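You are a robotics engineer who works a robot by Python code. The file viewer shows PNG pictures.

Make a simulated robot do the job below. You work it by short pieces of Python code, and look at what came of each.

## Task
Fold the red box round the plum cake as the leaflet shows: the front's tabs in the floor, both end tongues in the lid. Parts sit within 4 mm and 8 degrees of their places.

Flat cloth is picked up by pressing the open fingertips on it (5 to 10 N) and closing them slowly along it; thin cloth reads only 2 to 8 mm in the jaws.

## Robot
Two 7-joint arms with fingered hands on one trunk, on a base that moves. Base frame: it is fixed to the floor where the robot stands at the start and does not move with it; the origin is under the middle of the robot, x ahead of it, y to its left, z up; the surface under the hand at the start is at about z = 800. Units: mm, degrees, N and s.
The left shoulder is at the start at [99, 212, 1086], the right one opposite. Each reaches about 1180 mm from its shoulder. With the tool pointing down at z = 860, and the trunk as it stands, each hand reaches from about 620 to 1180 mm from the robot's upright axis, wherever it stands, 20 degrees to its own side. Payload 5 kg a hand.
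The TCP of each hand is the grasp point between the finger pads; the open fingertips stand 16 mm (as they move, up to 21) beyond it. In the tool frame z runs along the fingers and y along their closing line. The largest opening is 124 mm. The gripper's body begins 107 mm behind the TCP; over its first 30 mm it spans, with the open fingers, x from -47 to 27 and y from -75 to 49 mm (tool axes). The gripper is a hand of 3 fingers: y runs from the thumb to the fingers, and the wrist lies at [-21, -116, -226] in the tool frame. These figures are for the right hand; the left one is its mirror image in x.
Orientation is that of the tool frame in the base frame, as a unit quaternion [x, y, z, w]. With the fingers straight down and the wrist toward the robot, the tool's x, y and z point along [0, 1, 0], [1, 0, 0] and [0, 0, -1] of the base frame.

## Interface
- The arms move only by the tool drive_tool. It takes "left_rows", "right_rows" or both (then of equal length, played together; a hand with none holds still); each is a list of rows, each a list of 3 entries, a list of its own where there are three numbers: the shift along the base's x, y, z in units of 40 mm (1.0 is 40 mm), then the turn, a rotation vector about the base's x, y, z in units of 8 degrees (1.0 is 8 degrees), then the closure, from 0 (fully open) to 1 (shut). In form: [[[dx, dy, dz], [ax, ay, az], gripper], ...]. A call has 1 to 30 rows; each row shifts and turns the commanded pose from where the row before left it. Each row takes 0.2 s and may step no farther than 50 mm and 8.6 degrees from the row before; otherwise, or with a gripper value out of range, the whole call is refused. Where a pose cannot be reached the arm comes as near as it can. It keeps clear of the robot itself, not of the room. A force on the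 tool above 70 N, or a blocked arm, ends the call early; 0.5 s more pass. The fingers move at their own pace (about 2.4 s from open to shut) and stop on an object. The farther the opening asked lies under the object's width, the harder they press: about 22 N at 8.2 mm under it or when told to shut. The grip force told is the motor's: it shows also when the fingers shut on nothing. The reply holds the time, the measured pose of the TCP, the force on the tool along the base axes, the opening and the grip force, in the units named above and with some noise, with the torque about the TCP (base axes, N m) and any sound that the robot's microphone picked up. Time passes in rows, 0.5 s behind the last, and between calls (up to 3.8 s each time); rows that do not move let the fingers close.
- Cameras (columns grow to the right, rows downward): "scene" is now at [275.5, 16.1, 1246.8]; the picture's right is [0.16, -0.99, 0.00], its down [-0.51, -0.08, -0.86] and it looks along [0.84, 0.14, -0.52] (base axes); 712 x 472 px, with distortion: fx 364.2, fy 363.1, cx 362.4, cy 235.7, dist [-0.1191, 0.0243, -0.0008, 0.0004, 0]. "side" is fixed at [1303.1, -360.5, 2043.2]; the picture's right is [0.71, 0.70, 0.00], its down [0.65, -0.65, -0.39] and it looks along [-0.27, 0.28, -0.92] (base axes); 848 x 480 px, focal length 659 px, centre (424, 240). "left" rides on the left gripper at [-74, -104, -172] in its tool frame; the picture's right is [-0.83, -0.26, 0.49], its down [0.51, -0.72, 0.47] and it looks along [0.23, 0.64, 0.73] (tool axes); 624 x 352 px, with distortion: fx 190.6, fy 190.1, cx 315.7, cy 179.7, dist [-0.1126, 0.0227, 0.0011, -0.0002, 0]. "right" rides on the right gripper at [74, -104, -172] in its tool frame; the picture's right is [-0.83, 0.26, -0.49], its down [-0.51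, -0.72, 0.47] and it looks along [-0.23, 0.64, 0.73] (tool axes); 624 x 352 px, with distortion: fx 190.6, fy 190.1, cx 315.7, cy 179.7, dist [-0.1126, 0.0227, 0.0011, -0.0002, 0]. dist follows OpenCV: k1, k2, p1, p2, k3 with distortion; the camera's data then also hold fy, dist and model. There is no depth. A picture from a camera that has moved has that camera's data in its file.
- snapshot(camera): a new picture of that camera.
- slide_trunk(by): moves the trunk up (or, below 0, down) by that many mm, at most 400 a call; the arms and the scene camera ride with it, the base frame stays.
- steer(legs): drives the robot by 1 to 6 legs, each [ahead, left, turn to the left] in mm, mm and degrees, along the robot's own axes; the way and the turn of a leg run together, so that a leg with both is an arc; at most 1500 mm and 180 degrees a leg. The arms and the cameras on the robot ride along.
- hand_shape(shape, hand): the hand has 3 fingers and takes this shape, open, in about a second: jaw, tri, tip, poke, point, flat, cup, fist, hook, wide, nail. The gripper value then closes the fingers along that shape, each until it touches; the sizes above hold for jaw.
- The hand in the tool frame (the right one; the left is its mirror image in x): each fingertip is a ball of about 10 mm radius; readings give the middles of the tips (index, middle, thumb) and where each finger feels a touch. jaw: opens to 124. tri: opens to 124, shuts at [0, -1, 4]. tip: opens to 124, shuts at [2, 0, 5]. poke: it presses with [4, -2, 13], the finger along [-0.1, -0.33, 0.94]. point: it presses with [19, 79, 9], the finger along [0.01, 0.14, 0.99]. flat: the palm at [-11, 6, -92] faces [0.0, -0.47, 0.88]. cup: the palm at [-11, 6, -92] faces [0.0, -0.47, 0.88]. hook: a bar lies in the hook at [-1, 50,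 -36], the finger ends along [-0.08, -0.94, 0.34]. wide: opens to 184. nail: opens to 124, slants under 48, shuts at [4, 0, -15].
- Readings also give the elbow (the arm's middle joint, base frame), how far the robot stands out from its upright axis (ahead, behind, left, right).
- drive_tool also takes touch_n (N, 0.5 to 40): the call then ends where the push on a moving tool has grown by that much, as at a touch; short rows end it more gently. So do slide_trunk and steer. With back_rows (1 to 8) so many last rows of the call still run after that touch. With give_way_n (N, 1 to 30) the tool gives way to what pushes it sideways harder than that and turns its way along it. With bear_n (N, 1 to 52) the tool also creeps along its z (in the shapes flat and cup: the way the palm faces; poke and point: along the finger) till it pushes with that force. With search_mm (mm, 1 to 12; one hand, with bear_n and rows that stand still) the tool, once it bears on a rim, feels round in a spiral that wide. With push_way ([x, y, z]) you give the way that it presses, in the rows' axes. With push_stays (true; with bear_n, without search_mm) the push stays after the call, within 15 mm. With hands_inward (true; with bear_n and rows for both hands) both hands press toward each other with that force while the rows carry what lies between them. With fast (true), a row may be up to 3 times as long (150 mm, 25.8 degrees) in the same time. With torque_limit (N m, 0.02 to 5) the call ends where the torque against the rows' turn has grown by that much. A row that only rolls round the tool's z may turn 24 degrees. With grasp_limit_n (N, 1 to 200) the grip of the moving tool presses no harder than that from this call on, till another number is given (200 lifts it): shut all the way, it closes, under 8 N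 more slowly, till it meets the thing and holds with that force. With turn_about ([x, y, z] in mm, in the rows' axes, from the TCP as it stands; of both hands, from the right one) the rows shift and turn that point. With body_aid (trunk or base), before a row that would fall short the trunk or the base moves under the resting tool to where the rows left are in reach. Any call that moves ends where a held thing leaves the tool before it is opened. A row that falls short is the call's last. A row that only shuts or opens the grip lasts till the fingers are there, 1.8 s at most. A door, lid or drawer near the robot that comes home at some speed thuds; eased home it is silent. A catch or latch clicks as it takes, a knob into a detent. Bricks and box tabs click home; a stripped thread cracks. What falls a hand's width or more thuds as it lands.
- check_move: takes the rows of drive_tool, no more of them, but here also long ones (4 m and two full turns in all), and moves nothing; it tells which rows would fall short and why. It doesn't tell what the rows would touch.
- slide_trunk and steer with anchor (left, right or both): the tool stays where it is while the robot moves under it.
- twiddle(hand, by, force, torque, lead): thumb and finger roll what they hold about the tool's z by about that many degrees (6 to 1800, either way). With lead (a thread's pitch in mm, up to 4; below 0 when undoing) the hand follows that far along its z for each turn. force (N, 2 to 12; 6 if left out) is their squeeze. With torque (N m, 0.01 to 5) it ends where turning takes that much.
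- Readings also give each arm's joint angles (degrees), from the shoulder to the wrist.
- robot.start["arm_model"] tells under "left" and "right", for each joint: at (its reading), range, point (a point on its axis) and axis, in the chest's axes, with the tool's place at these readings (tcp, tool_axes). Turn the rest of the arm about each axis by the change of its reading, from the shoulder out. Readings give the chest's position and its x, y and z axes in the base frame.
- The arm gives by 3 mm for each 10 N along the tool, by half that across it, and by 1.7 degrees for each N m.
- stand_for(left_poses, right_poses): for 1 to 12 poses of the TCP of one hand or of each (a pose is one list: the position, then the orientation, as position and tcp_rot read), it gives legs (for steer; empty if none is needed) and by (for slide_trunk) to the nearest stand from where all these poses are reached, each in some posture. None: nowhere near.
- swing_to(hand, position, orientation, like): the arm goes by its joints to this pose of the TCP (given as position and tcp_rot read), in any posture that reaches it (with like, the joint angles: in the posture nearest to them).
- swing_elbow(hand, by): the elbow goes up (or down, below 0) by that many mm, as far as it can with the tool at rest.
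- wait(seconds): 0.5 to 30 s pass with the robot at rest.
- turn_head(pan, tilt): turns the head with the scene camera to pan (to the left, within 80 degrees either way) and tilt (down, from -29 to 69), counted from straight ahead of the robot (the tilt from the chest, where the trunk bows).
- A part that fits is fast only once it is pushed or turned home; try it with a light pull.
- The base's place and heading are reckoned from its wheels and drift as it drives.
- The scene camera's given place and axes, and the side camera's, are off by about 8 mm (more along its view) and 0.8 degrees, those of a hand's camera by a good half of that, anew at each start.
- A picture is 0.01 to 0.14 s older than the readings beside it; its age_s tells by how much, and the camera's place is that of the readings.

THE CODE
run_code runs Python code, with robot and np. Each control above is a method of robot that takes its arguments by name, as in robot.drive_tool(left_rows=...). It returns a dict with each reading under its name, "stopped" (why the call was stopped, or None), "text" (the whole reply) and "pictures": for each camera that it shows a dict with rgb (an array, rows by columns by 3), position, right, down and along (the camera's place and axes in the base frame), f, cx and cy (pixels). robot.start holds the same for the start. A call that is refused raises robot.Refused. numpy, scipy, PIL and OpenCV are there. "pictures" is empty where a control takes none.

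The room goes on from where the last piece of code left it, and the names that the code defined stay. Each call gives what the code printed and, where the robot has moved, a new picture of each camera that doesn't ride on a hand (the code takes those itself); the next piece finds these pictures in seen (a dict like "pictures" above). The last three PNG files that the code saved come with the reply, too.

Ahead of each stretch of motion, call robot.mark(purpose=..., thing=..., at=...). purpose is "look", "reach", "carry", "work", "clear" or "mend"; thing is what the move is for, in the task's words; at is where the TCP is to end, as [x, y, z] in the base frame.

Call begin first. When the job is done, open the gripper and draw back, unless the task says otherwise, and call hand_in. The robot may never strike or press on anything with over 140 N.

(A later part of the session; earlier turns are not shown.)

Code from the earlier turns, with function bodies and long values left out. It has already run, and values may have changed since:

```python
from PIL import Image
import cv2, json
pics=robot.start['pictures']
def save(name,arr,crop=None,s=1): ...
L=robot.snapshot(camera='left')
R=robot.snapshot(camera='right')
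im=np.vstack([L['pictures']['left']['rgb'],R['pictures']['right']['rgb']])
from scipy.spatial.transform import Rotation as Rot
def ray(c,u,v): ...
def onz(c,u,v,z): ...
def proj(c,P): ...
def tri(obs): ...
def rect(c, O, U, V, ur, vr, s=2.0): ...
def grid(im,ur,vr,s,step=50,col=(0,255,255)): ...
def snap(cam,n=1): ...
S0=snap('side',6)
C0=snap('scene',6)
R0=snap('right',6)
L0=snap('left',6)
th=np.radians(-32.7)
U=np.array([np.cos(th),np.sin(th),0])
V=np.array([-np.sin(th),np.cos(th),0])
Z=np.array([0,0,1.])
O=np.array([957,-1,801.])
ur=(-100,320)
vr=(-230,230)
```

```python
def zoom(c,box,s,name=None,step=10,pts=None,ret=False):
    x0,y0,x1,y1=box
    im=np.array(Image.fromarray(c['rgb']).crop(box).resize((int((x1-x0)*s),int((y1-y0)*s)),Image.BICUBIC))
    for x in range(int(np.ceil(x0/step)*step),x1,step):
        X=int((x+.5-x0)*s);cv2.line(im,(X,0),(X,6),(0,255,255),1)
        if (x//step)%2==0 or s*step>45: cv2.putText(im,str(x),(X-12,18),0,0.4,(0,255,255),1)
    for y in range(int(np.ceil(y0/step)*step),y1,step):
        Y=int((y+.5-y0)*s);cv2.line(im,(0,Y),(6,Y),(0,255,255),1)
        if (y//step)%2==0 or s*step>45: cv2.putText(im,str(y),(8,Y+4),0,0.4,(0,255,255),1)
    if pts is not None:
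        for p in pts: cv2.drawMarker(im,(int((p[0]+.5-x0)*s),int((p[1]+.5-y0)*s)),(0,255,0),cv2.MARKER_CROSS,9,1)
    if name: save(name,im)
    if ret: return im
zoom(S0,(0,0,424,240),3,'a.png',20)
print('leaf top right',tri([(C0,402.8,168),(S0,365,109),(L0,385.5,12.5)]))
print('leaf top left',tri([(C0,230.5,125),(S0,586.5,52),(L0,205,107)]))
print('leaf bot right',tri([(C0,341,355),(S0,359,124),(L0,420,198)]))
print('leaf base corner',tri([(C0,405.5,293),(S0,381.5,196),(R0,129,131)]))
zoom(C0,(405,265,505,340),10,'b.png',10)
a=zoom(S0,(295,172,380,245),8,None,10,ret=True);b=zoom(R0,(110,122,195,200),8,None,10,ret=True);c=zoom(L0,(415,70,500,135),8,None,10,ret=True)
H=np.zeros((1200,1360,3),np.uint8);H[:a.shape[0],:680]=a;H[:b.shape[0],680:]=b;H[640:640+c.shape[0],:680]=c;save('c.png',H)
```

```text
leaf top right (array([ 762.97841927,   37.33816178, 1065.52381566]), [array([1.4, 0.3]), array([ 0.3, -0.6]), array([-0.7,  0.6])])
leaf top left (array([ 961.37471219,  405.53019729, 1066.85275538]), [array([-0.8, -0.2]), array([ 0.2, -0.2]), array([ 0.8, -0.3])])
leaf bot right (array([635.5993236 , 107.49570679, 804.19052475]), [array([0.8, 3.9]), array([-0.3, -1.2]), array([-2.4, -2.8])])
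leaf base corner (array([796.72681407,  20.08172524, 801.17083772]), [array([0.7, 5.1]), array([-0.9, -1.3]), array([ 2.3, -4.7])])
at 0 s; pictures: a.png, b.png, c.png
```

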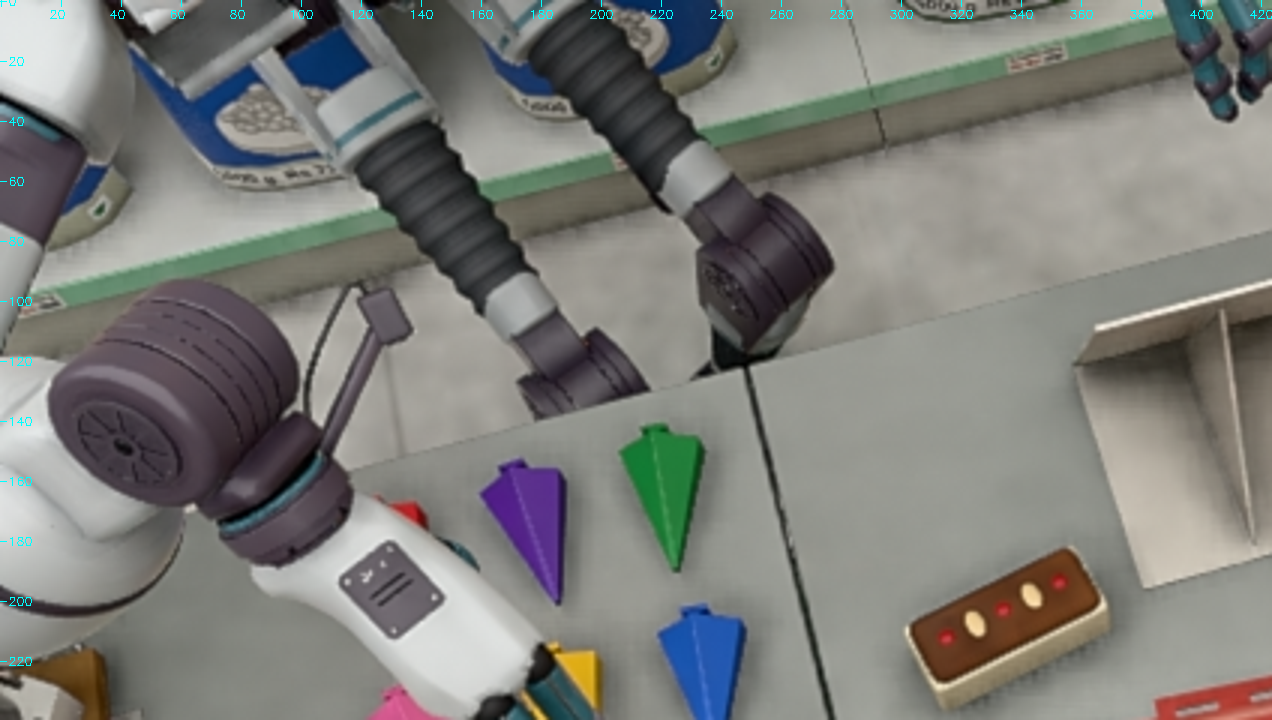

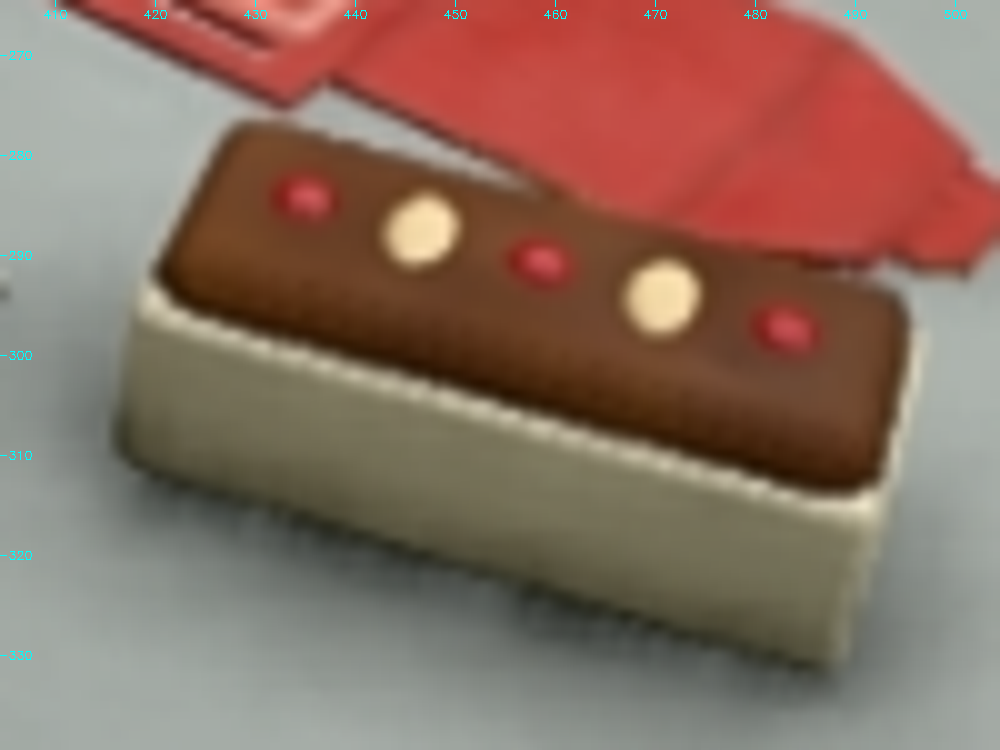

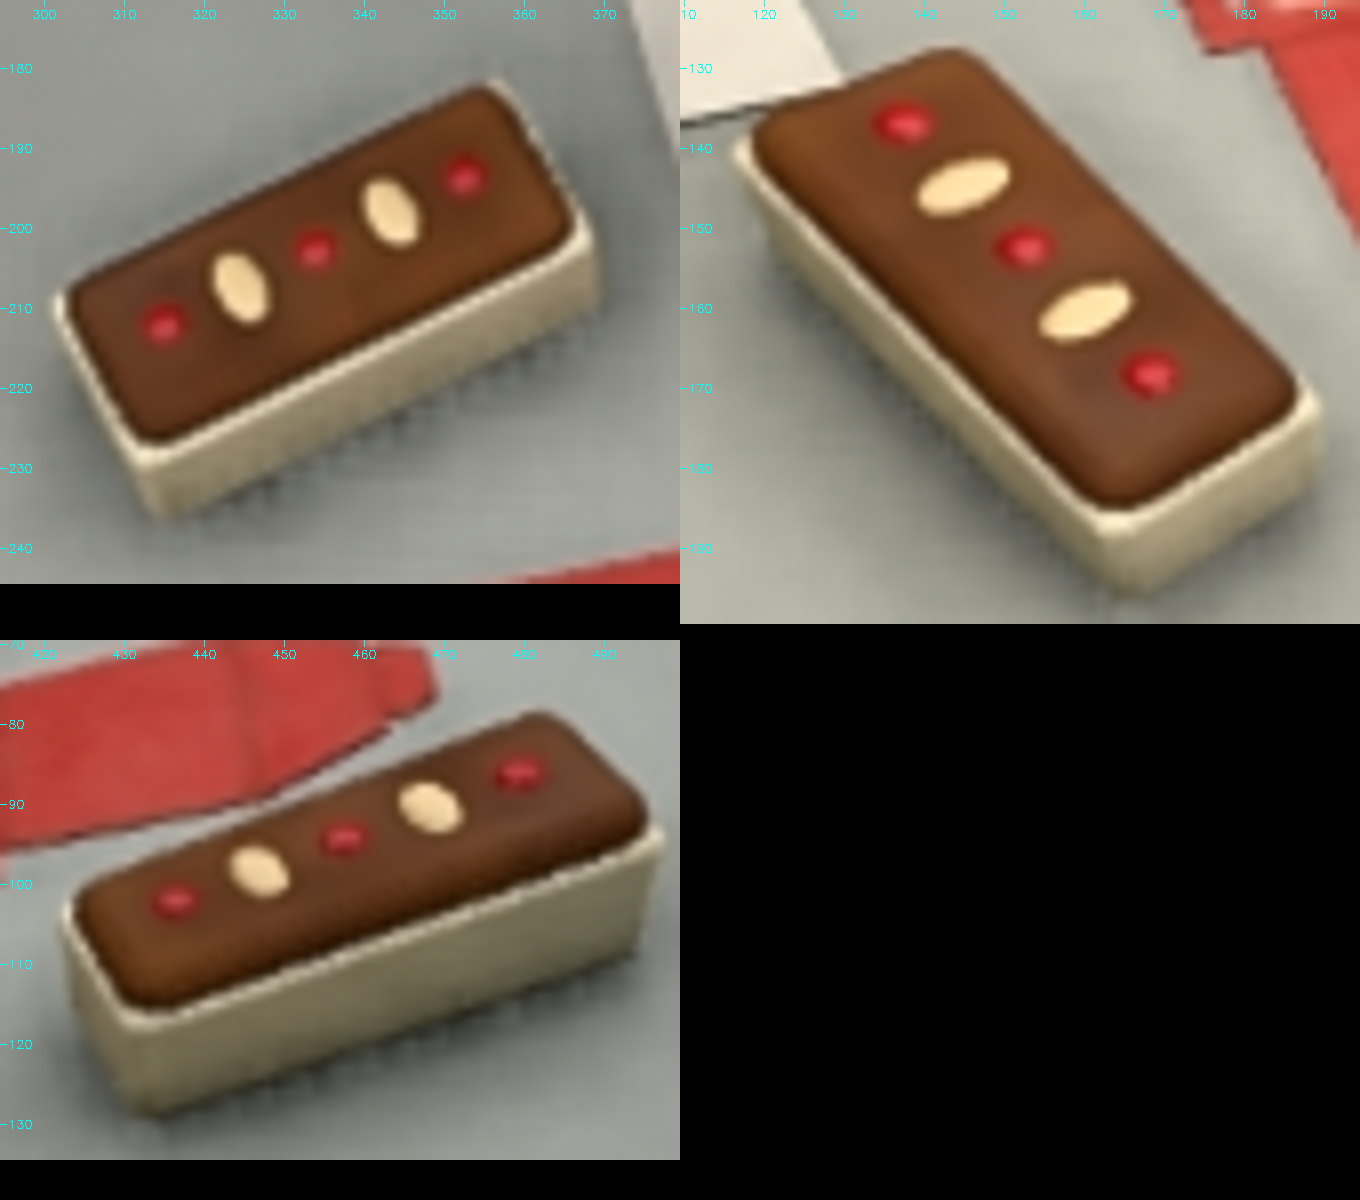

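```python
ta=np.radians(-27.9);TU=np.array([np.cos(ta),np.sin(ta),0]);TV=np.array([-np.sin(ta),np.cos(ta),0])
ur=(-1200,3000);vr=(-1800,3000)
ims=[]
for c in (S0,C0,R0,L0):
    im=rect(c,[0,0,0],TU,TV,ur,vr,0.16)
    us=np.arange(ur[0],ur[1],1/0.16);vs=np.arange(vr[1],vr[0],-1/0.16);uu,vv=np.meshgrid(us,vs)
    P=uu[...,None]*TU+vv[...,None]*TV-c['position']
    m=(P@c['along'])/np.linalg.norm(P,axis=-1)<0.35
    im[m]=0
    ims.append(grid(im,ur,vr,0.16,500))
save('a.png',np.vstack([np.hstack(ims[:2]),np.hstack(ims[2:])]))
save('b.png',C0['rgb'],None,2)
for p in ([957,-1,0],[460,-60,0],[900,-295,0],[1318,500,0],[878,733,0],[763,37,0],[961,405,0]): print(p,np.round([np.dot(p,TU),np.dot(p,TV)]))
```

```text
[957, -1, 0] [846. 447.]
[460, -60, 0] [435. 162.]
[900, -295, 0] [933. 160.]
[1318, 500, 0] [ 931. 1059.]
[878, 733, 0] [ 433. 1059.]
[763, 37, 0] [657. 390.]
[961, 405, 0] [660. 808.]
at 0 s; pictures: a.png, b.png
```

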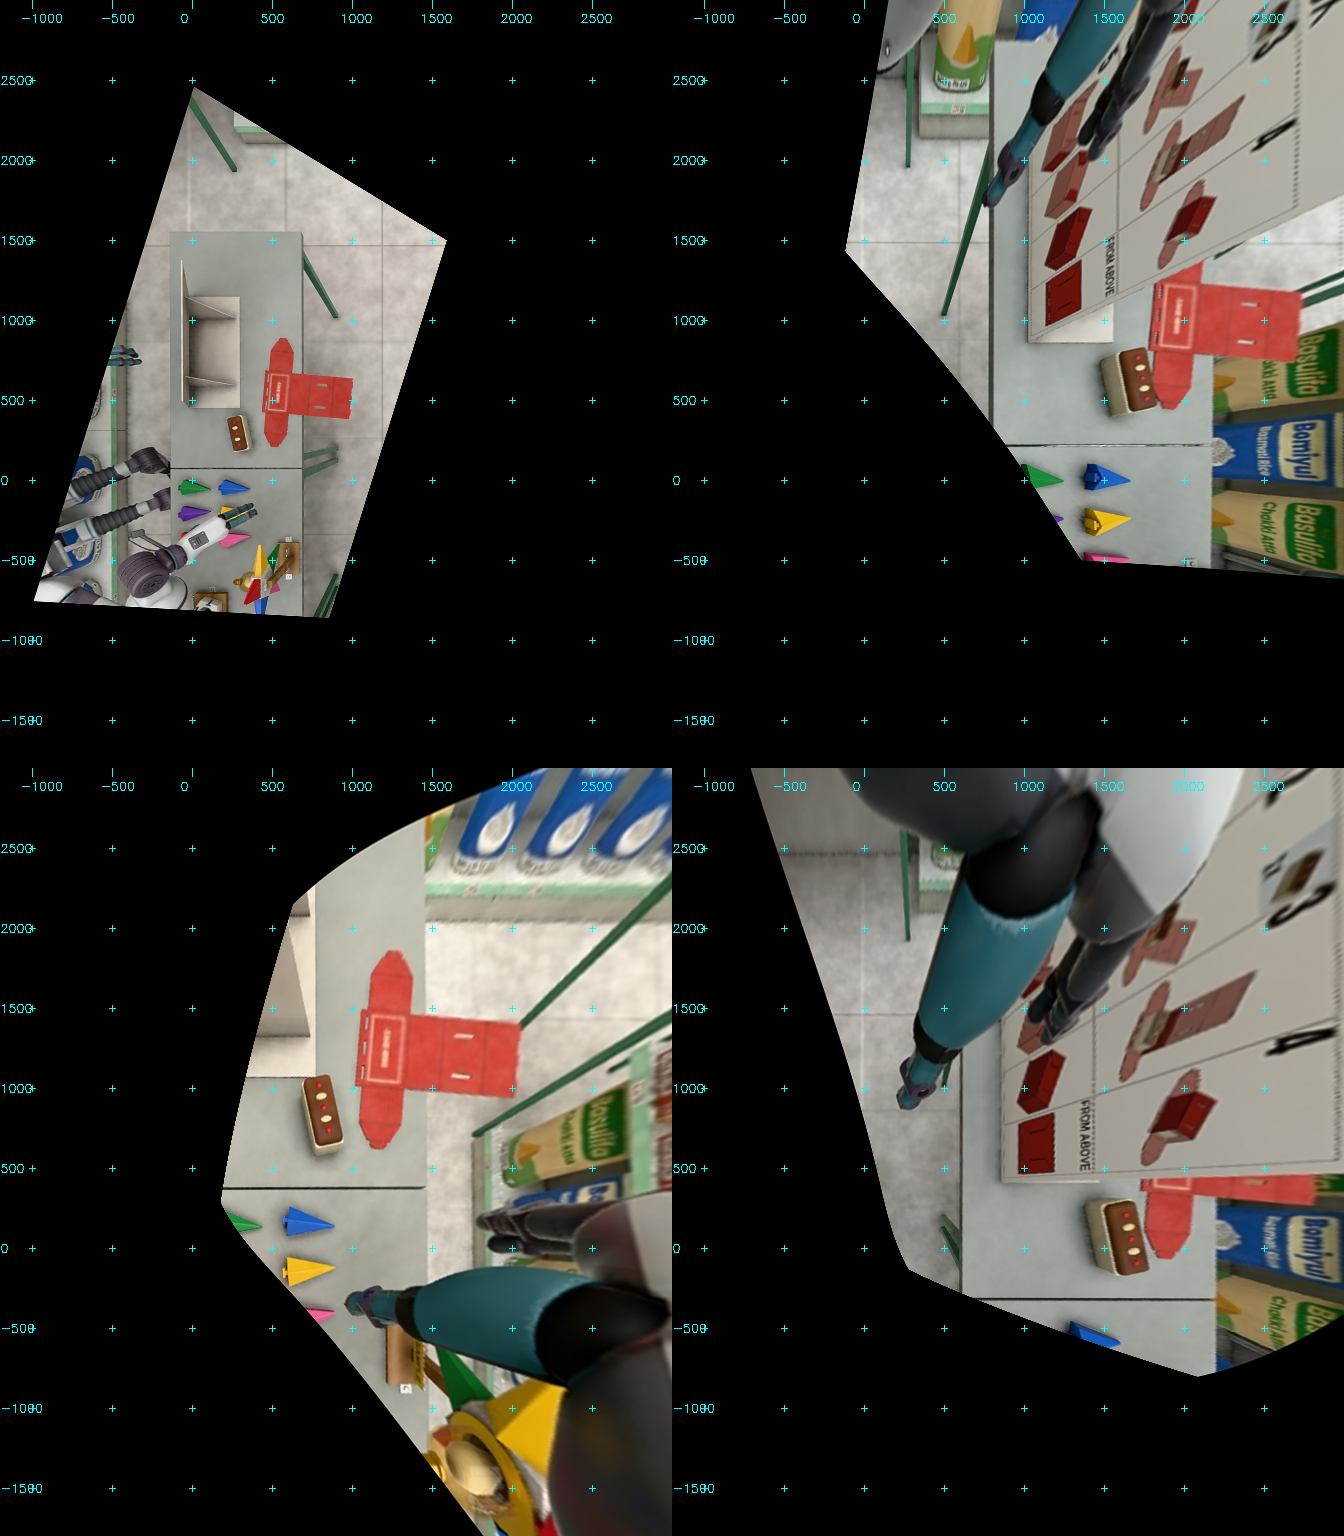

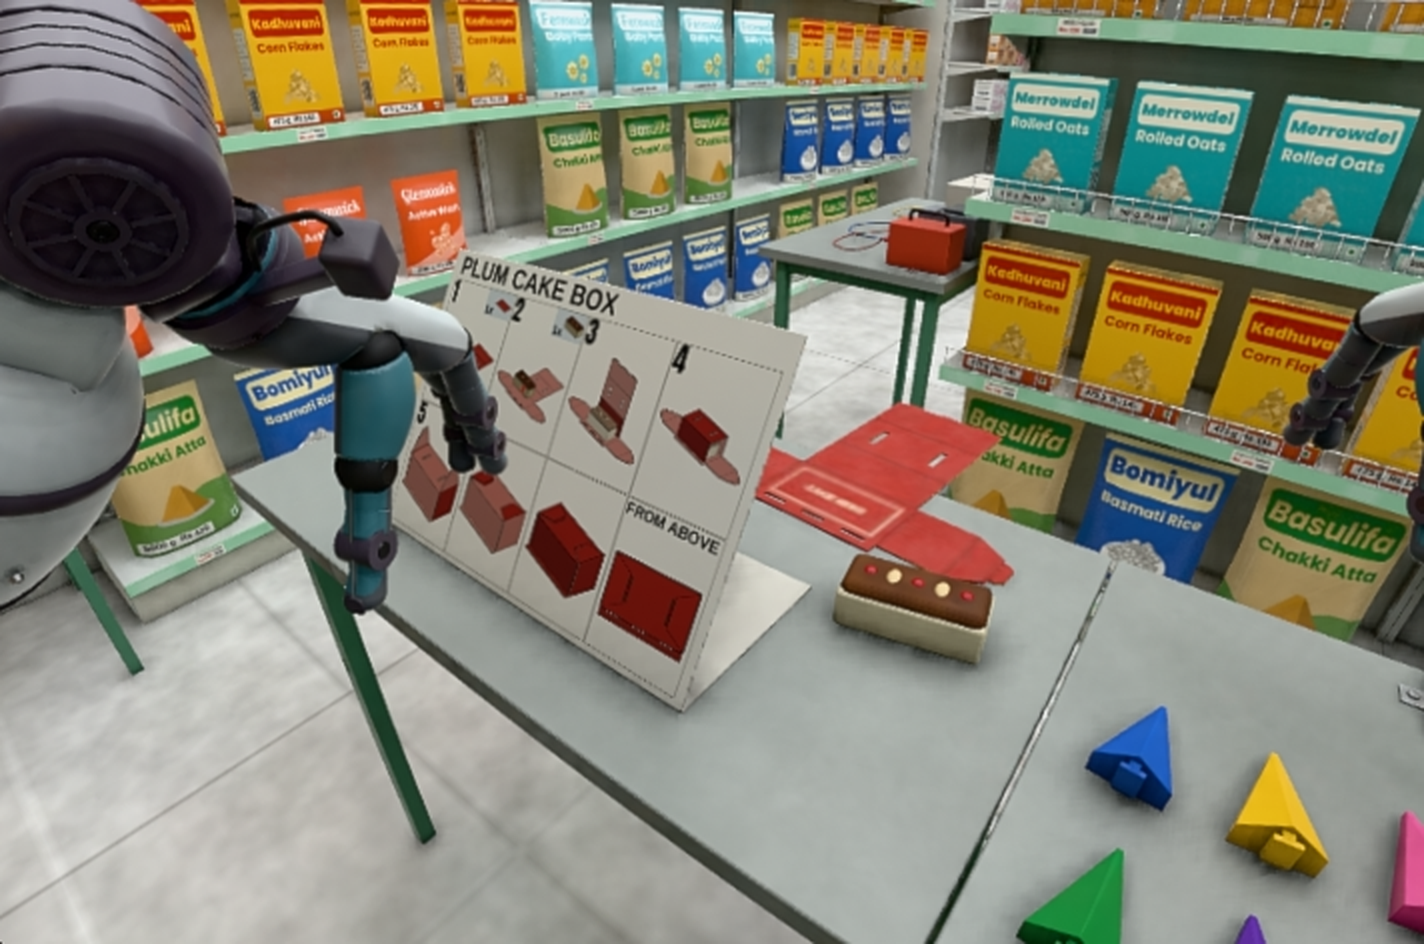

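```python
from scipy.optimize import least_squares
AM=robot.start['arm_model']
def fk_chest(side,q):
    m=AM[side];R=np.eye(3);t=np.zeros(3);pts=[];axs=[]
    for i in range(7):
        p=np.array(m['point'][i]);a=np.array(m['axis'][i]);a=a/np.linalg.norm(a)
        pts.append(R@p+t);axs.append(R@a)
        Ri=Rot.from_rotvec(a*np.radians(q[i]-m['at'][i])).as_matrix()
        t=R@(p-Ri@p)+t;R=R@Ri
    T=np.array(m['tool_axes']).T
    T=Rot.from_matrix(T).as_matrix()
    return R@np.array(m['tcp'])+t,R@T,np.array(pts),np.array(axs)
def chest_of(r): return np.array(r['chest position']),Rot.from_matrix(np.array(r['chest axes']).T).as_matrix()
def fk(side,q,ch):
    p,R,pts,axs=fk_chest(side,q);c,C=ch
    return c+C@p,C@R,c+pts@C.T,axs@C.T
st=robot.start
ch0=chest_of(st)
for s in ('left','right'):
    p,R,pts,axs=fk(s,st[s+'_joint angles'],ch0);print(s,p.round(1),Rot.from_matrix(R).as_quat().round(3),pts.round(0))
# knees
for px,y in (((256,88),110),((195,127),-110)):
    r=ray(S0,*px)
    for yy in (y-30,y,y+30): print((S0['position']+r*(yy-S0['position'][1])/r[1]).round(0))
# cake
ch_=[tri([(C0,434.5,283.6),(S0,352.2,193.3),(R0,137,136.5),(L0,436,101.7)]),tri([(C0,458,290),(S0,333.4,202.5),(R0,152,152),(L0,457,94)]),tri([(C0,482.5,297),(S0,314.5,212),(R0,167.7,168),(L0,479,85.6)])]
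for c in ch_: print(c)
q=np.array([0.707,0.707,0,0])
print(robot.stand_for(right_poses=[[957,0,900,*q]],left_poses=[[1050,170,900,*q]]))
print(robot.check_move(left_rows=[[[0,0,10],[0,0,0],0]]))
```

```text
left [ 587.4  247.1 1001.8] [0.707 0.707 0.    0.001] [[  99.  128. 1086.]
 [  99.  212. 1086.]
 [ 170.  324. 1033.]
 [ 364.  579.  930.]
 [ 421.  489. 1029.]
 [ 471.  269. 1227.]
 [ 504.  269. 1183.]]
right [ 696.6 -345.3 1022. ] [0.707 0.707 0.    0.001] [[  99. -128. 1086.]
 [  99. -212. 1086.]
 [ 157. -339. 1054.]
 [ 323. -627.  998.]
 [ 424. -560. 1079.]
 [ 580. -366. 1247.]
 [ 614. -366. 1203.]]
[226.  80. 559.]
[152. 110. 457.]
[ 79. 140. 356.]
[ 330. -140.  725.]
[ 198. -110.  546.]
[ 65. -80. 366.]
(array([771.0935239 , -31.65386126, 851.24465792]), [array([3. , 4.9]), array([-0.3, -1.5]), array([ 1.9, -6.3]), array([0.2, 1.4])])
(array([759.52691344, -71.81902481, 851.25101161]), [array([3.7, 5.2]), array([-0.1, -1.7]), array([ 1.8, -6.4]), array([0. , 1.4])])
(array([ 748.21198822, -112.26110848,  851.04102165]), [array([4.4, 5. ]), array([ 0. , -1.8]), array([ 1.8, -6.5]), array([-0.2,  1.7])])
{'stopped': None, 'text': 'legs: [[150.0, 0.0, 0.0]]\nby: 0.0', 'legs': [[150.0, 0.0, 0.0]], 'by': 0.0, 'pictures': {}}
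{'stopped': None, 'text': 'every row is in reach\nleft fingertips at the last pose, as now bent (base frame): [[658.0, 238.0, 1397.0], [658.0, 263.0, 1396.0], [515.0, 247.0, 1399.0]]', 'every row is in reach': '', 'left fingertips at the last pose, as now bent (base frame)': [[658.0, 238.0, 1397.0], [658.0, 263.0, 1396.0], [515.0, 247.0, 1399.0]], 'pictures': {}}
at 0 s; pictures: scene, side
```

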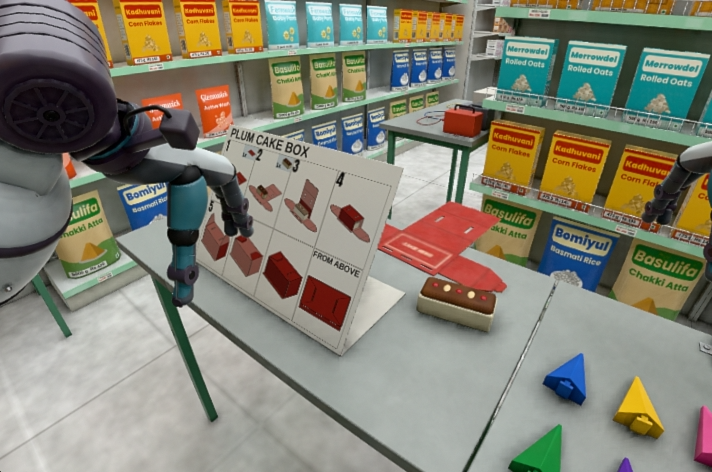

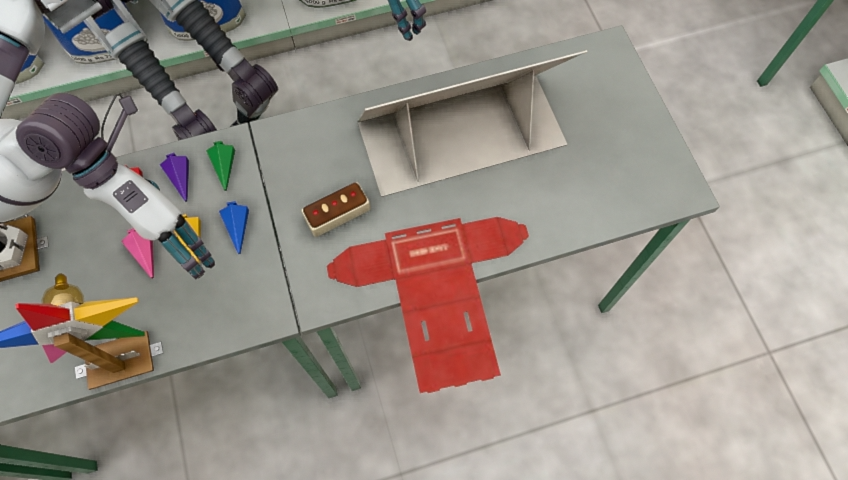

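```python
def unit(v): v=np.asarray(v,float);return v/np.linalg.norm(v)
def rotm(a,t):
    a=np.asarray(a,float);K=np.array([[0,-a[2],a[1]],[a[2],0,-a[0]],[-a[1],a[0],0]]);return np.eye(3)+np.sin(t)*K+(1-np.cos(t))*K@K
def pk1(a,p,q):
    p=p-a*(a@p);q=q-a*(a@q);return np.arctan2(a@np.cross(p,q),p@q)
def dec3(R,a1,a2,a3):
    p=a3;q=R@a3;c=a1@a2
    al=(c*(a2@p)-a1@q)/(c*c-1);be=(c*(a1@q)-a2@p)/(c*c-1);x=np.cross(a1,a2)
    g2=(1-al*al-be*be-2*al*be*c)/(x@x)
    if g2<0: return []
    out=[]
    for g in (np.sqrt(g2),-np.sqrt(g2)):
        z=al*a1+be*a2+g*x;t2=pk1(a2,p,z);t1=pk1(a1,z,q)
        R3=(rotm(a1,t1)@rotm(a2,t2)).T@R;n=unit(np.cross(a3,a2));out.append((t1,t2,pk1(a3,n,R3@n)))
    return out
AX={s:[unit(a) for a in AM[s]['axis']] for s in AM};PT={s:np.array(AM[s]['point']) for s in AM}
T0={s:Rot.from_matrix(np.array(AM[s]['tool_axes']).T).as_matrix() for s in AM}
def wrap(a): return (a+180)%360-180
def ik_all(side,p,R,ch,sws):
    m=AM[side];A=AX[side];P=PT[side];c,C=ch;at=np.array(m['at']);rg=np.array(m['range'])
    p=C.T@(np.asarray(p)-c);R=C.T@R;G=R@T0[side].T
    S=P[1];W=p+G@(P[5]-np.array(m['tcp']));D=np.linalg.norm(W-S)
    a=A[3];u=P[5]-P[3];v=S-P[3];up=u-a*(a@u);vp=v-a*(a@v);d2=D*D-(a@(u-v))**2
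    cs=(up@up+vp@vp-d2)/(2*np.linalg.norm(up)*np.linalg.norm(vp))
    if abs(cs)>1: return []
    t0=pk1(a,u,v);out=[]
    for t4 in (t0+np.arccos(cs),t0-np.arccos(cs)):
        q4=at[3]+wrap(np.degrees(t4))
        if q4<-100: q4+=360
        if not rg[3,0]<=q4<=rg[3,1]: continue
        R4=rotm(a,t4);w0=unit(P[3]+R4@u-S);w=unit(W-S)
        e0=P[3]-S;e0=unit(e0-w0*(w0@e0))
        dn=C.T@np.array([0,0,-1.]);dn=unit(dn-w*(w@dn));sg=1 if side=='left' else -1
        for sw in sws:
            e=rotm(w,sg*np.radians(sw))@dn
            Rs=np.array([w,e,np.cross(w,e)]).T@np.array([w0,e0,np.cross(w0,e0)])
            for s3 in dec3(Rs,A[0],A[1],A[2]):
                for w3 in dec3((Rs@R4).T@G,A[4],A[5],A[6]):
                    q=at+np.degrees([*s3,t4,*w3]);mid=rg.mean(1);q=mid+wrap(q-mid)
                    mg=np.minimum(q-rg[:,0],rg[:,1]-q)
                    if mg.min()>=0: out.append((sw,q,mg.min(),c+C@(S+Rs@(P[3]-S)),c+C@W))
    return out
def swivel(side,q,ch):
    p,R,pts,_=fk(side,q,ch);w=unit(pts[5]-pts[1]);a=np.degrees(pk1(w,np.array([0,0,-1.]),pts[3]-pts[1]));return a if side=='left' else -a
for s in ('left','right'):
    q=st[s+'_joint angles'];sw=swivel(s,q,ch0);p,R,_,_=fk(s,np.array(q)*0.999,ch0);print(sw,[(o[1].round(1)) for o in ik_all(s,p,R,ch0,[sw])])
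def frame(z,y):
    z=unit(z);y=np.asarray(y,float);y=unit(y-z*(z@y));return np.array([np.cross(y,z),y,z]).T
# leaflet as a point cloud (base frame)
LF=dict(tr=np.array([763,37,1066.]),tl=np.array([961,405.5,1066.]),br=np.array([634,108,801.]),bl=np.array([830,477,801.]))
def leaf_pts(LF):
    a=np.linspace(0,1,43)[:,None,None];b=np.linspace(0,1,31)[None,:,None]
    return ((LF['br']*(1-a)+LF['bl']*a)*(1-b)+(LF['tr']*(1-a)+LF['tl']*a)*b).reshape(-1,3)
from scipy.spatial import cKDTree
LT=cKDTree(leaf_pts(LF))
def arm_spheres(side,S,E,W,p,R):
    sx=1 if side=='right' else -1
    out=[(S+(E-S)*t,85) for t in np.linspace(0,1,8)]+[(E+(W-E)*t,78) for t in np.linspace(0,1,10)]+[(W,85)]
    for pt,r in (((-21,-75,-172),50),((-12,-40,-130),45),((-8,0,-105),42),((-5,40,-85),32),((74,-104,-172),25)):
        out.append((p+R@(np.array(pt)*[sx,1,1]),r))
    return np.array([o[0] for o in out]),np.array([o[1] for o in out])
def clear(side,S,E,W,p,R):
    c,r=arm_spheres(side,S,E,W,p,R)
    dl=(LT.query(c)[0]-r).min()
    tu=c@TU;du=np.maximum(np.maximum(433-tu,tu-932),0);dz=np.maximum(np.maximum(c[:,2]-800,770-c[:,2]),0)
    return dl,(np.hypot(du,dz)-r).min()
B=np.array([U,V,Z]).T;OB=np.array([957,-2,800.])
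def bp(p): return OB+B@np.asarray(p,float)
def chest_at(tu,tv,h,cx,cz,bow):
    a=ta+np.radians(h);Rz=rotm(Z,a);return tu*TU+tv*TV+Rz@np.array([cx,0,cz]),Rz@rotm([0,1,0],np.radians(bow))
s2=np.sqrt(.5)
keys=[('right','cake',B.T@(np.array([759,-72,825])-OB),[0,0,-1],B.T@np.array([.96,-.27,0])),
('right','place12',[0,0,27],[-.2,0,-1],[1,0,0]),('right','placefar',[0,0,27],[0,0,-1],[-1,0,0]),('right','placeV',[0,0,27],[0,0,-1],[0,1,0]),
('right','s1a',[160,-67,0],[0,1,0],[0,0,-1]),('right','s1b',[44,-67,120],[0,1,-.7],[1,0,0]),
('right','s2a',[44,-67,200],[0,1,-.5],[-1,0,0]),('right','s2b',[0,-67,160],[0,1,0],[0,0,-1]),('right','s2c',[-45,-67,80],[0,1,-.5],[1,0,0]),
('right','nail',[0,-200,5],[0,0,-1],[0,1,0]),('right','nailU',[0,-200,5],[0,0,-1],[1,0,0]),('right','rolled',[0,-130,105],[0,-.77,-.64],[0,.64,-.77]),
('left','s1a',[160,67,0],[0,-1,0],[0,0,-1]),('left','s1a2',[240,67,0],[0,-1,0],[0,0,-1]),('left','s1b',[44,67,120],[0,-1,-.7],[1,0,0]),
('left','nail',[0,200,5],[0,0,-1],[0,-1,0]),('left','nailU',[0,200,5],[0,0,-1],[-1,0,0]),('left','rolled',[0,130,105],[0,.77,-.64],[0,-.64,-.77]),('left','lid',[0,0,85],[0,0,-1],[0,-1,0]),('left','far',[0,-170,15],[0,-.3,-1],[0,-1,0])]
def survey(ch,keys=keys):
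    for s,n,p,z,y in keys:
        P=bp(p);R=B@frame(z,y);S=ch[0]+ch[1]@PT[s][1];txt={1:[],-1:[]}
        for sw,q,mg,E,W in ik_all(s,P,R,ch,range(30,181,15)):
            dl,dt=clear(s,S,E,W,P,R)
            if min(dl,dt)>0: txt[int(np.sign(q[5]))].append('%d(%d)'%(sw,min(dl,dt)))
        print(s[0],n,' +:',' '.join(txt[1]),' -:',' '.join(txt[-1]))
for a in ((150,300,5,60,1350,20),(150,440,0,60,1350,20)):
    print(a);survey(chest_at(*a))
```

```text
51.405026320383804 [array([  89.3,   51.8,  -21.6,  137.4,   62.7, -114.9,   54.1]), array([  89.3,   51.8,  -21.6,  137.4, -117.3,  114.9, -125.9])]
60.23124577154549 [array([ 97.3,  62.4, -32.1, 118.8,  65.6, -97.5,  40.7]), array([  97.3,   62.4,  -32.1,  118.8, -114.4,   97.5, -139.3])]
(150, 300, 5, 60, 1350, 20)
r cake  +: 90(30) 105(30) 120(30)  -: 30(30) 45(30) 60(30) 75(30) 90(30) 105(30) 120(30)
r place12  +: 45(9) 60(21) 75(29) 90(33) 105(33) 120(33) 135(33)  -: 45(9) 60(21) 75(29) 90(33) 105(33) 120(33) 135(33)
r placefar  +: 45(80) 60(80) 75(80) 90(80) 105(80) 120(80) 135(80)  -: 45(80) 60(80) 75(80) 90(80) 105(80) 120(80) 135(80)
r placeV  +: 30(73) 45(80) 60(80) 75(80) 90(80) 105(80) 120(80) 135(80)  -: 30(73) 45(80) 60(80) 75(80) 90(80) 105(80) 120(80) 135(80)
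r s1a  +: 30(9) 45(9) 60(9) 75(9) 90(9) 105(9) 120(9) 135(9)  -: 30(9) 45(9) 60(9) 75(9) 90(9) 105(9) 135(9)
r s1b  +: 30(33) 45(76) 60(131) 120(131) 135(131)  -: 30(33) 45(76) 60(131) 75(131) 90(131) 105(131) 120(131) 135(131)
r s2a  +: 30(132) 45(169) 60(169) 75(169) 90(169) 105(169) 120(169) 135(169)  -: 30(132) 45(169) 60(169) 75(169) 90(169)
r s2b  +: 30(45) 45(88) 60(88) 75(88) 90(88) 105(88) 120(88) 120(88) 135(88)  -: 30(45) 45(88) 60(88) 75(88) 90(88) 105(88) 135(88)
r s2c  +: 30(42) 45(68) 90(76) 105(76) 120(76)  -: 30(42) 45(68) 60(76) 75(76) 90(76) 120(76)
r nail  +: 30(48) 45(58) 60(58) 75(58) 90(58) 105(58) 120(58) 135(58)  -: 30(48) 45(58) 60(58) 75(58) 90(58) 105(58) 120(58)
r nailU  +: 75(58) 90(58) 105(58) 120(58) 135(58)  -: 30(31) 45(58) 60(58) 75(58) 90(58) 105(58) 120(58) 135(58)
r rolled  +: 60(89) 75(89) 90(89) 105(89) 120(89) 135(89)  -: 60(89) 75(89) 90(89) 105(89) 120(89) 135(89)
l s1a  +:   -: 
l s1a2  +:   -: 
l s1b  +: 135(14) 135(14) 150(26)  -: 135(14) 135(14) 150(26)
l nail  +: 105(5) 120(34) 135(58)  -: 105(5) 120(34)
l nailU  +: 90(3) 105(41) 120(58) 135(58)  -: 90(3) 105(41) 120(58) 135(58)
l rolled  +: 75(7) 90(57) 105(96) 120(96) 135(96)  -: 75(7) 90(57) 105(96) 120(96) 135(96)
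l lid  +: 90(32) 105(72) 120(98) 120(98) 135(98)  -: 90(32) 105(72) 120(98) 120(98)
l far  +: 105(12) 120(45) 135(66)  -: 105(12) 135(66)
(150, 440, 0, 60, 1350, 20)
r cake  +: 60(30) 75(30) 90(30)  -: 30(30) 45(30) 60(30) 75(30) 90(30) 105(30) 120(30) 135(30)
r place12  +: 60(5) 75(17) 90(27) 105(32) 120(33) 135(33)  -: 60(5) 75(17) 90(27) 105(32) 120(33) 135(33)
r placefar  +: 60(76) 75(80) 90(80) 105(80) 120(80) 135(80)  -: 60(76) 75(80) 90(80) 105(80) 120(80) 135(80)
r placeV  +: 30(66) 45(80) 60(80) 75(80) 90(80) 105(80) 120(80) 135(80)  -: 30(66) 45(80) 60(80) 75(80) 90(80) 105(80) 120(80)
r s1a  +: 30(9) 45(9) 60(9) 75(9) 90(9) 105(9) 120(9) 135(9)  -: 30(9) 45(9) 60(9) 75(9) 90(9) 105(9)
r s1b  +: 30(56) 45(89) 60(131) 75(131) 90(131) 105(131) 120(131) 135(131)  -: 30(56) 45(89) 60(131) 75(131) 90(131) 105(131) 120(131) 135(131)
r s2a  +: 30(142) 45(169) 60(169) 75(169) 90(169) 105(169) 120(169) 135(169)  -: 30(142) 45(169) 60(169) 75(169)
r s2b  +: 30(55) 45(88) 60(88) 75(88) 90(88) 105(88) 120(88) 120(88) 135(88)  -: 30(55) 45(88) 60(88) 75(88) 90(88) 105(88) 135(88)
r s2c  +: 30(49) 45(73) 60(76) 75(76) 90(76) 105(76) 120(76)  -: 30(49) 45(73) 60(76) 75(76) 90(76) 105(76) 120(76)
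r nail  +: 30(57) 45(58) 60(58) 75(58) 90(58) 105(58) 120(58) 135(58) 135(58)  -: 30(57) 45(58) 60(58) 75(58) 90(58) 105(58) 120(58)
r nailU  +: 60(58) 75(58) 90(58) 105(58) 120(58) 135(58)  -: 30(58) 45(58) 60(58) 75(58) 90(58) 105(58) 120(58) 135(58)
r rolled  +: 60(83) 75(89) 90(89) 105(89) 120(89) 135(89)  -: 60(83) 75(89) 90(89) 105(89) 120(89) 135(89)
l s1a  +: 120(6) 135(28)  -: 
l s1a2  +:   -: 
l s1b  +: 120(12) 135(29)  -: 120(12) 135(29)
l nail  +: 90(15) 105(39) 120(58) 135(58) 135(58)  -: 90(15) 105(39) 120(58)
l nailU  +: 90(16) 105(58) 120(58) 135(58)  -: 90(16) 105(58) 120(58) 135(58)
l rolled  +: 75(12) 90(73) 105(96) 120(96) 135(96)  -: 75(12) 90(73) 105(96) 120(96) 135(96)
l lid  +: 90(47) 105(91) 120(98) 135(98)  -: 90(47) 105(91) 120(98)
l far  +: 105(36) 120(65) 135(73)  -: 105(36) 135(73)
at 0 s; pictures: none, as the robot has not moved
```

```python
robot.mark(purpose="reach",thing="plum cake",at=[696,-345,1290])
r=robot.slide_trunk(by=270)
print(r['text'])
```

```text
time: 3.8
left_position: [589.0, 247.4, 1269.2]
left_tcp_rot: [0.708, 0.707, 0.0, -0.001]
left_contact_force: [-0.1, -0.2, 0.5]
left_wrist_torque: [0.01, 0.03, 0.0]
left_opening: 124.1
left_gripper_force: 0.1
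left_shape: jaw
left_fingertips: [[-9.2, 70.5, 3.8], [16.0, 70.7, 4.8], [-0.3, -72.0, 2.6]]
left_joint angles: [68.9, 50.6, -29.5, 127.2, 57.8, -108.6, 49.0]
left_elbow: [303.7, 570.4, 1218.4]
right_position: [698.4, -345.4, 1288.3]
right_tcp_rot: [0.707, 0.707, -0.001, -0.002]
right_contact_force: [0.5, -0.3, -1.6]
right_wrist_torque: [0.01, 0.06, 0.0]
right_opening: 123.8
right_gripper_force: 0.0
right_shape: jaw
right_fingertips: [[9.1, 71.5, 4.4], [-15.3, 71.6, 5.1], [0.2, -71.5, 2.1]]
right_joint angles: [83.8, 59.8, -47.3, 107.7, -115.3, 90.4, -142.0]
right_elbow: [280.2, -611.7, 1304.4]
trunk travel left (down, up): [-545.0, 18.0]
robot x, y, heading: [-0.5, -6.3, -0.1]
stands out: [794.0, 260.0, 665.0, 707.0]
chest position: [2.7, -0.0, 1365.1]
chest axes: [[0.9799, 0.0, -0.1995], [0.0, 1.0, 0.0001], [0.1995, -0.0001, 0.9799]]
head pan, tilt: [9.4, 31.1]
at 4 s; pictures: scene, side
```

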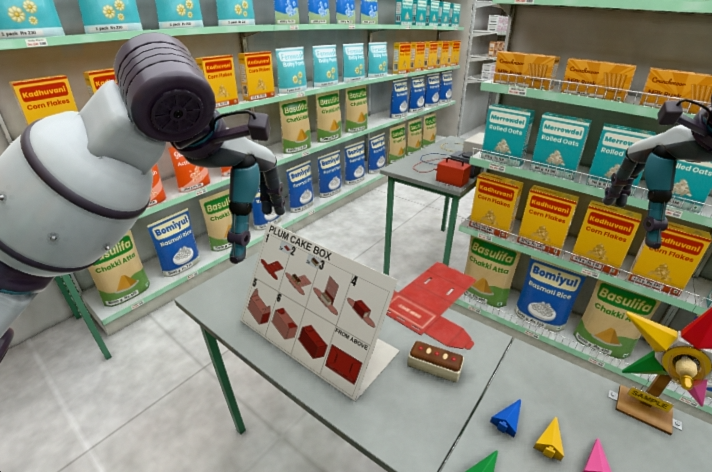

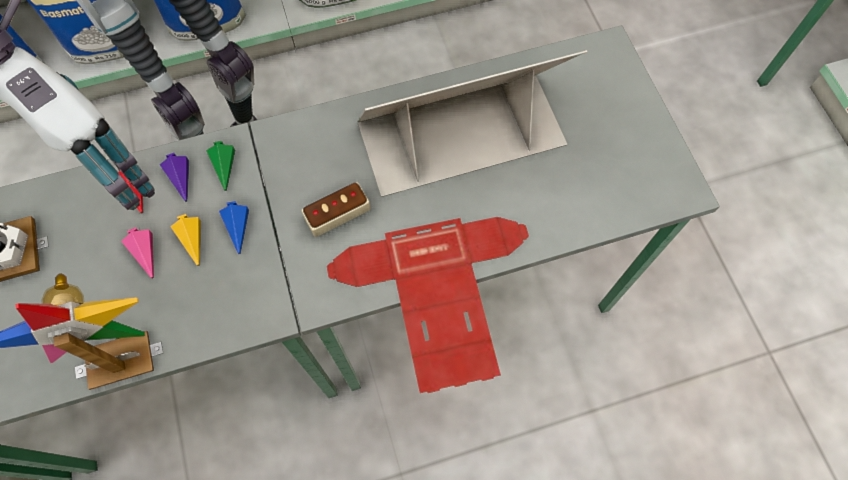

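```python
st1=r
S1=snap('side',4);C1=snap('scene',8);R1=snap('right',6);L1=snap('left',8)
print(C1['position'],C1['along'])
a=unit(LF['tl']-LF['tr']);b=LF['tr']-LF['br'];b=unit(b-a*(a@b))
save('a.png',rect(C1,LF['br'],-a,b,(-440,20),(-20,320),3))
save('b.png',rect(L1,LF['br'],-a,b,(-440,20),(-20,320),3))
save('c.png',np.vstack([L1['rgb'],R1['rgb']]),None,2)
```

```text
[ 154.3   16.  1546.2] [ 0.8442  0.1399 -0.5174]
at 4 s; pictures: a.png, b.png, c.png
```

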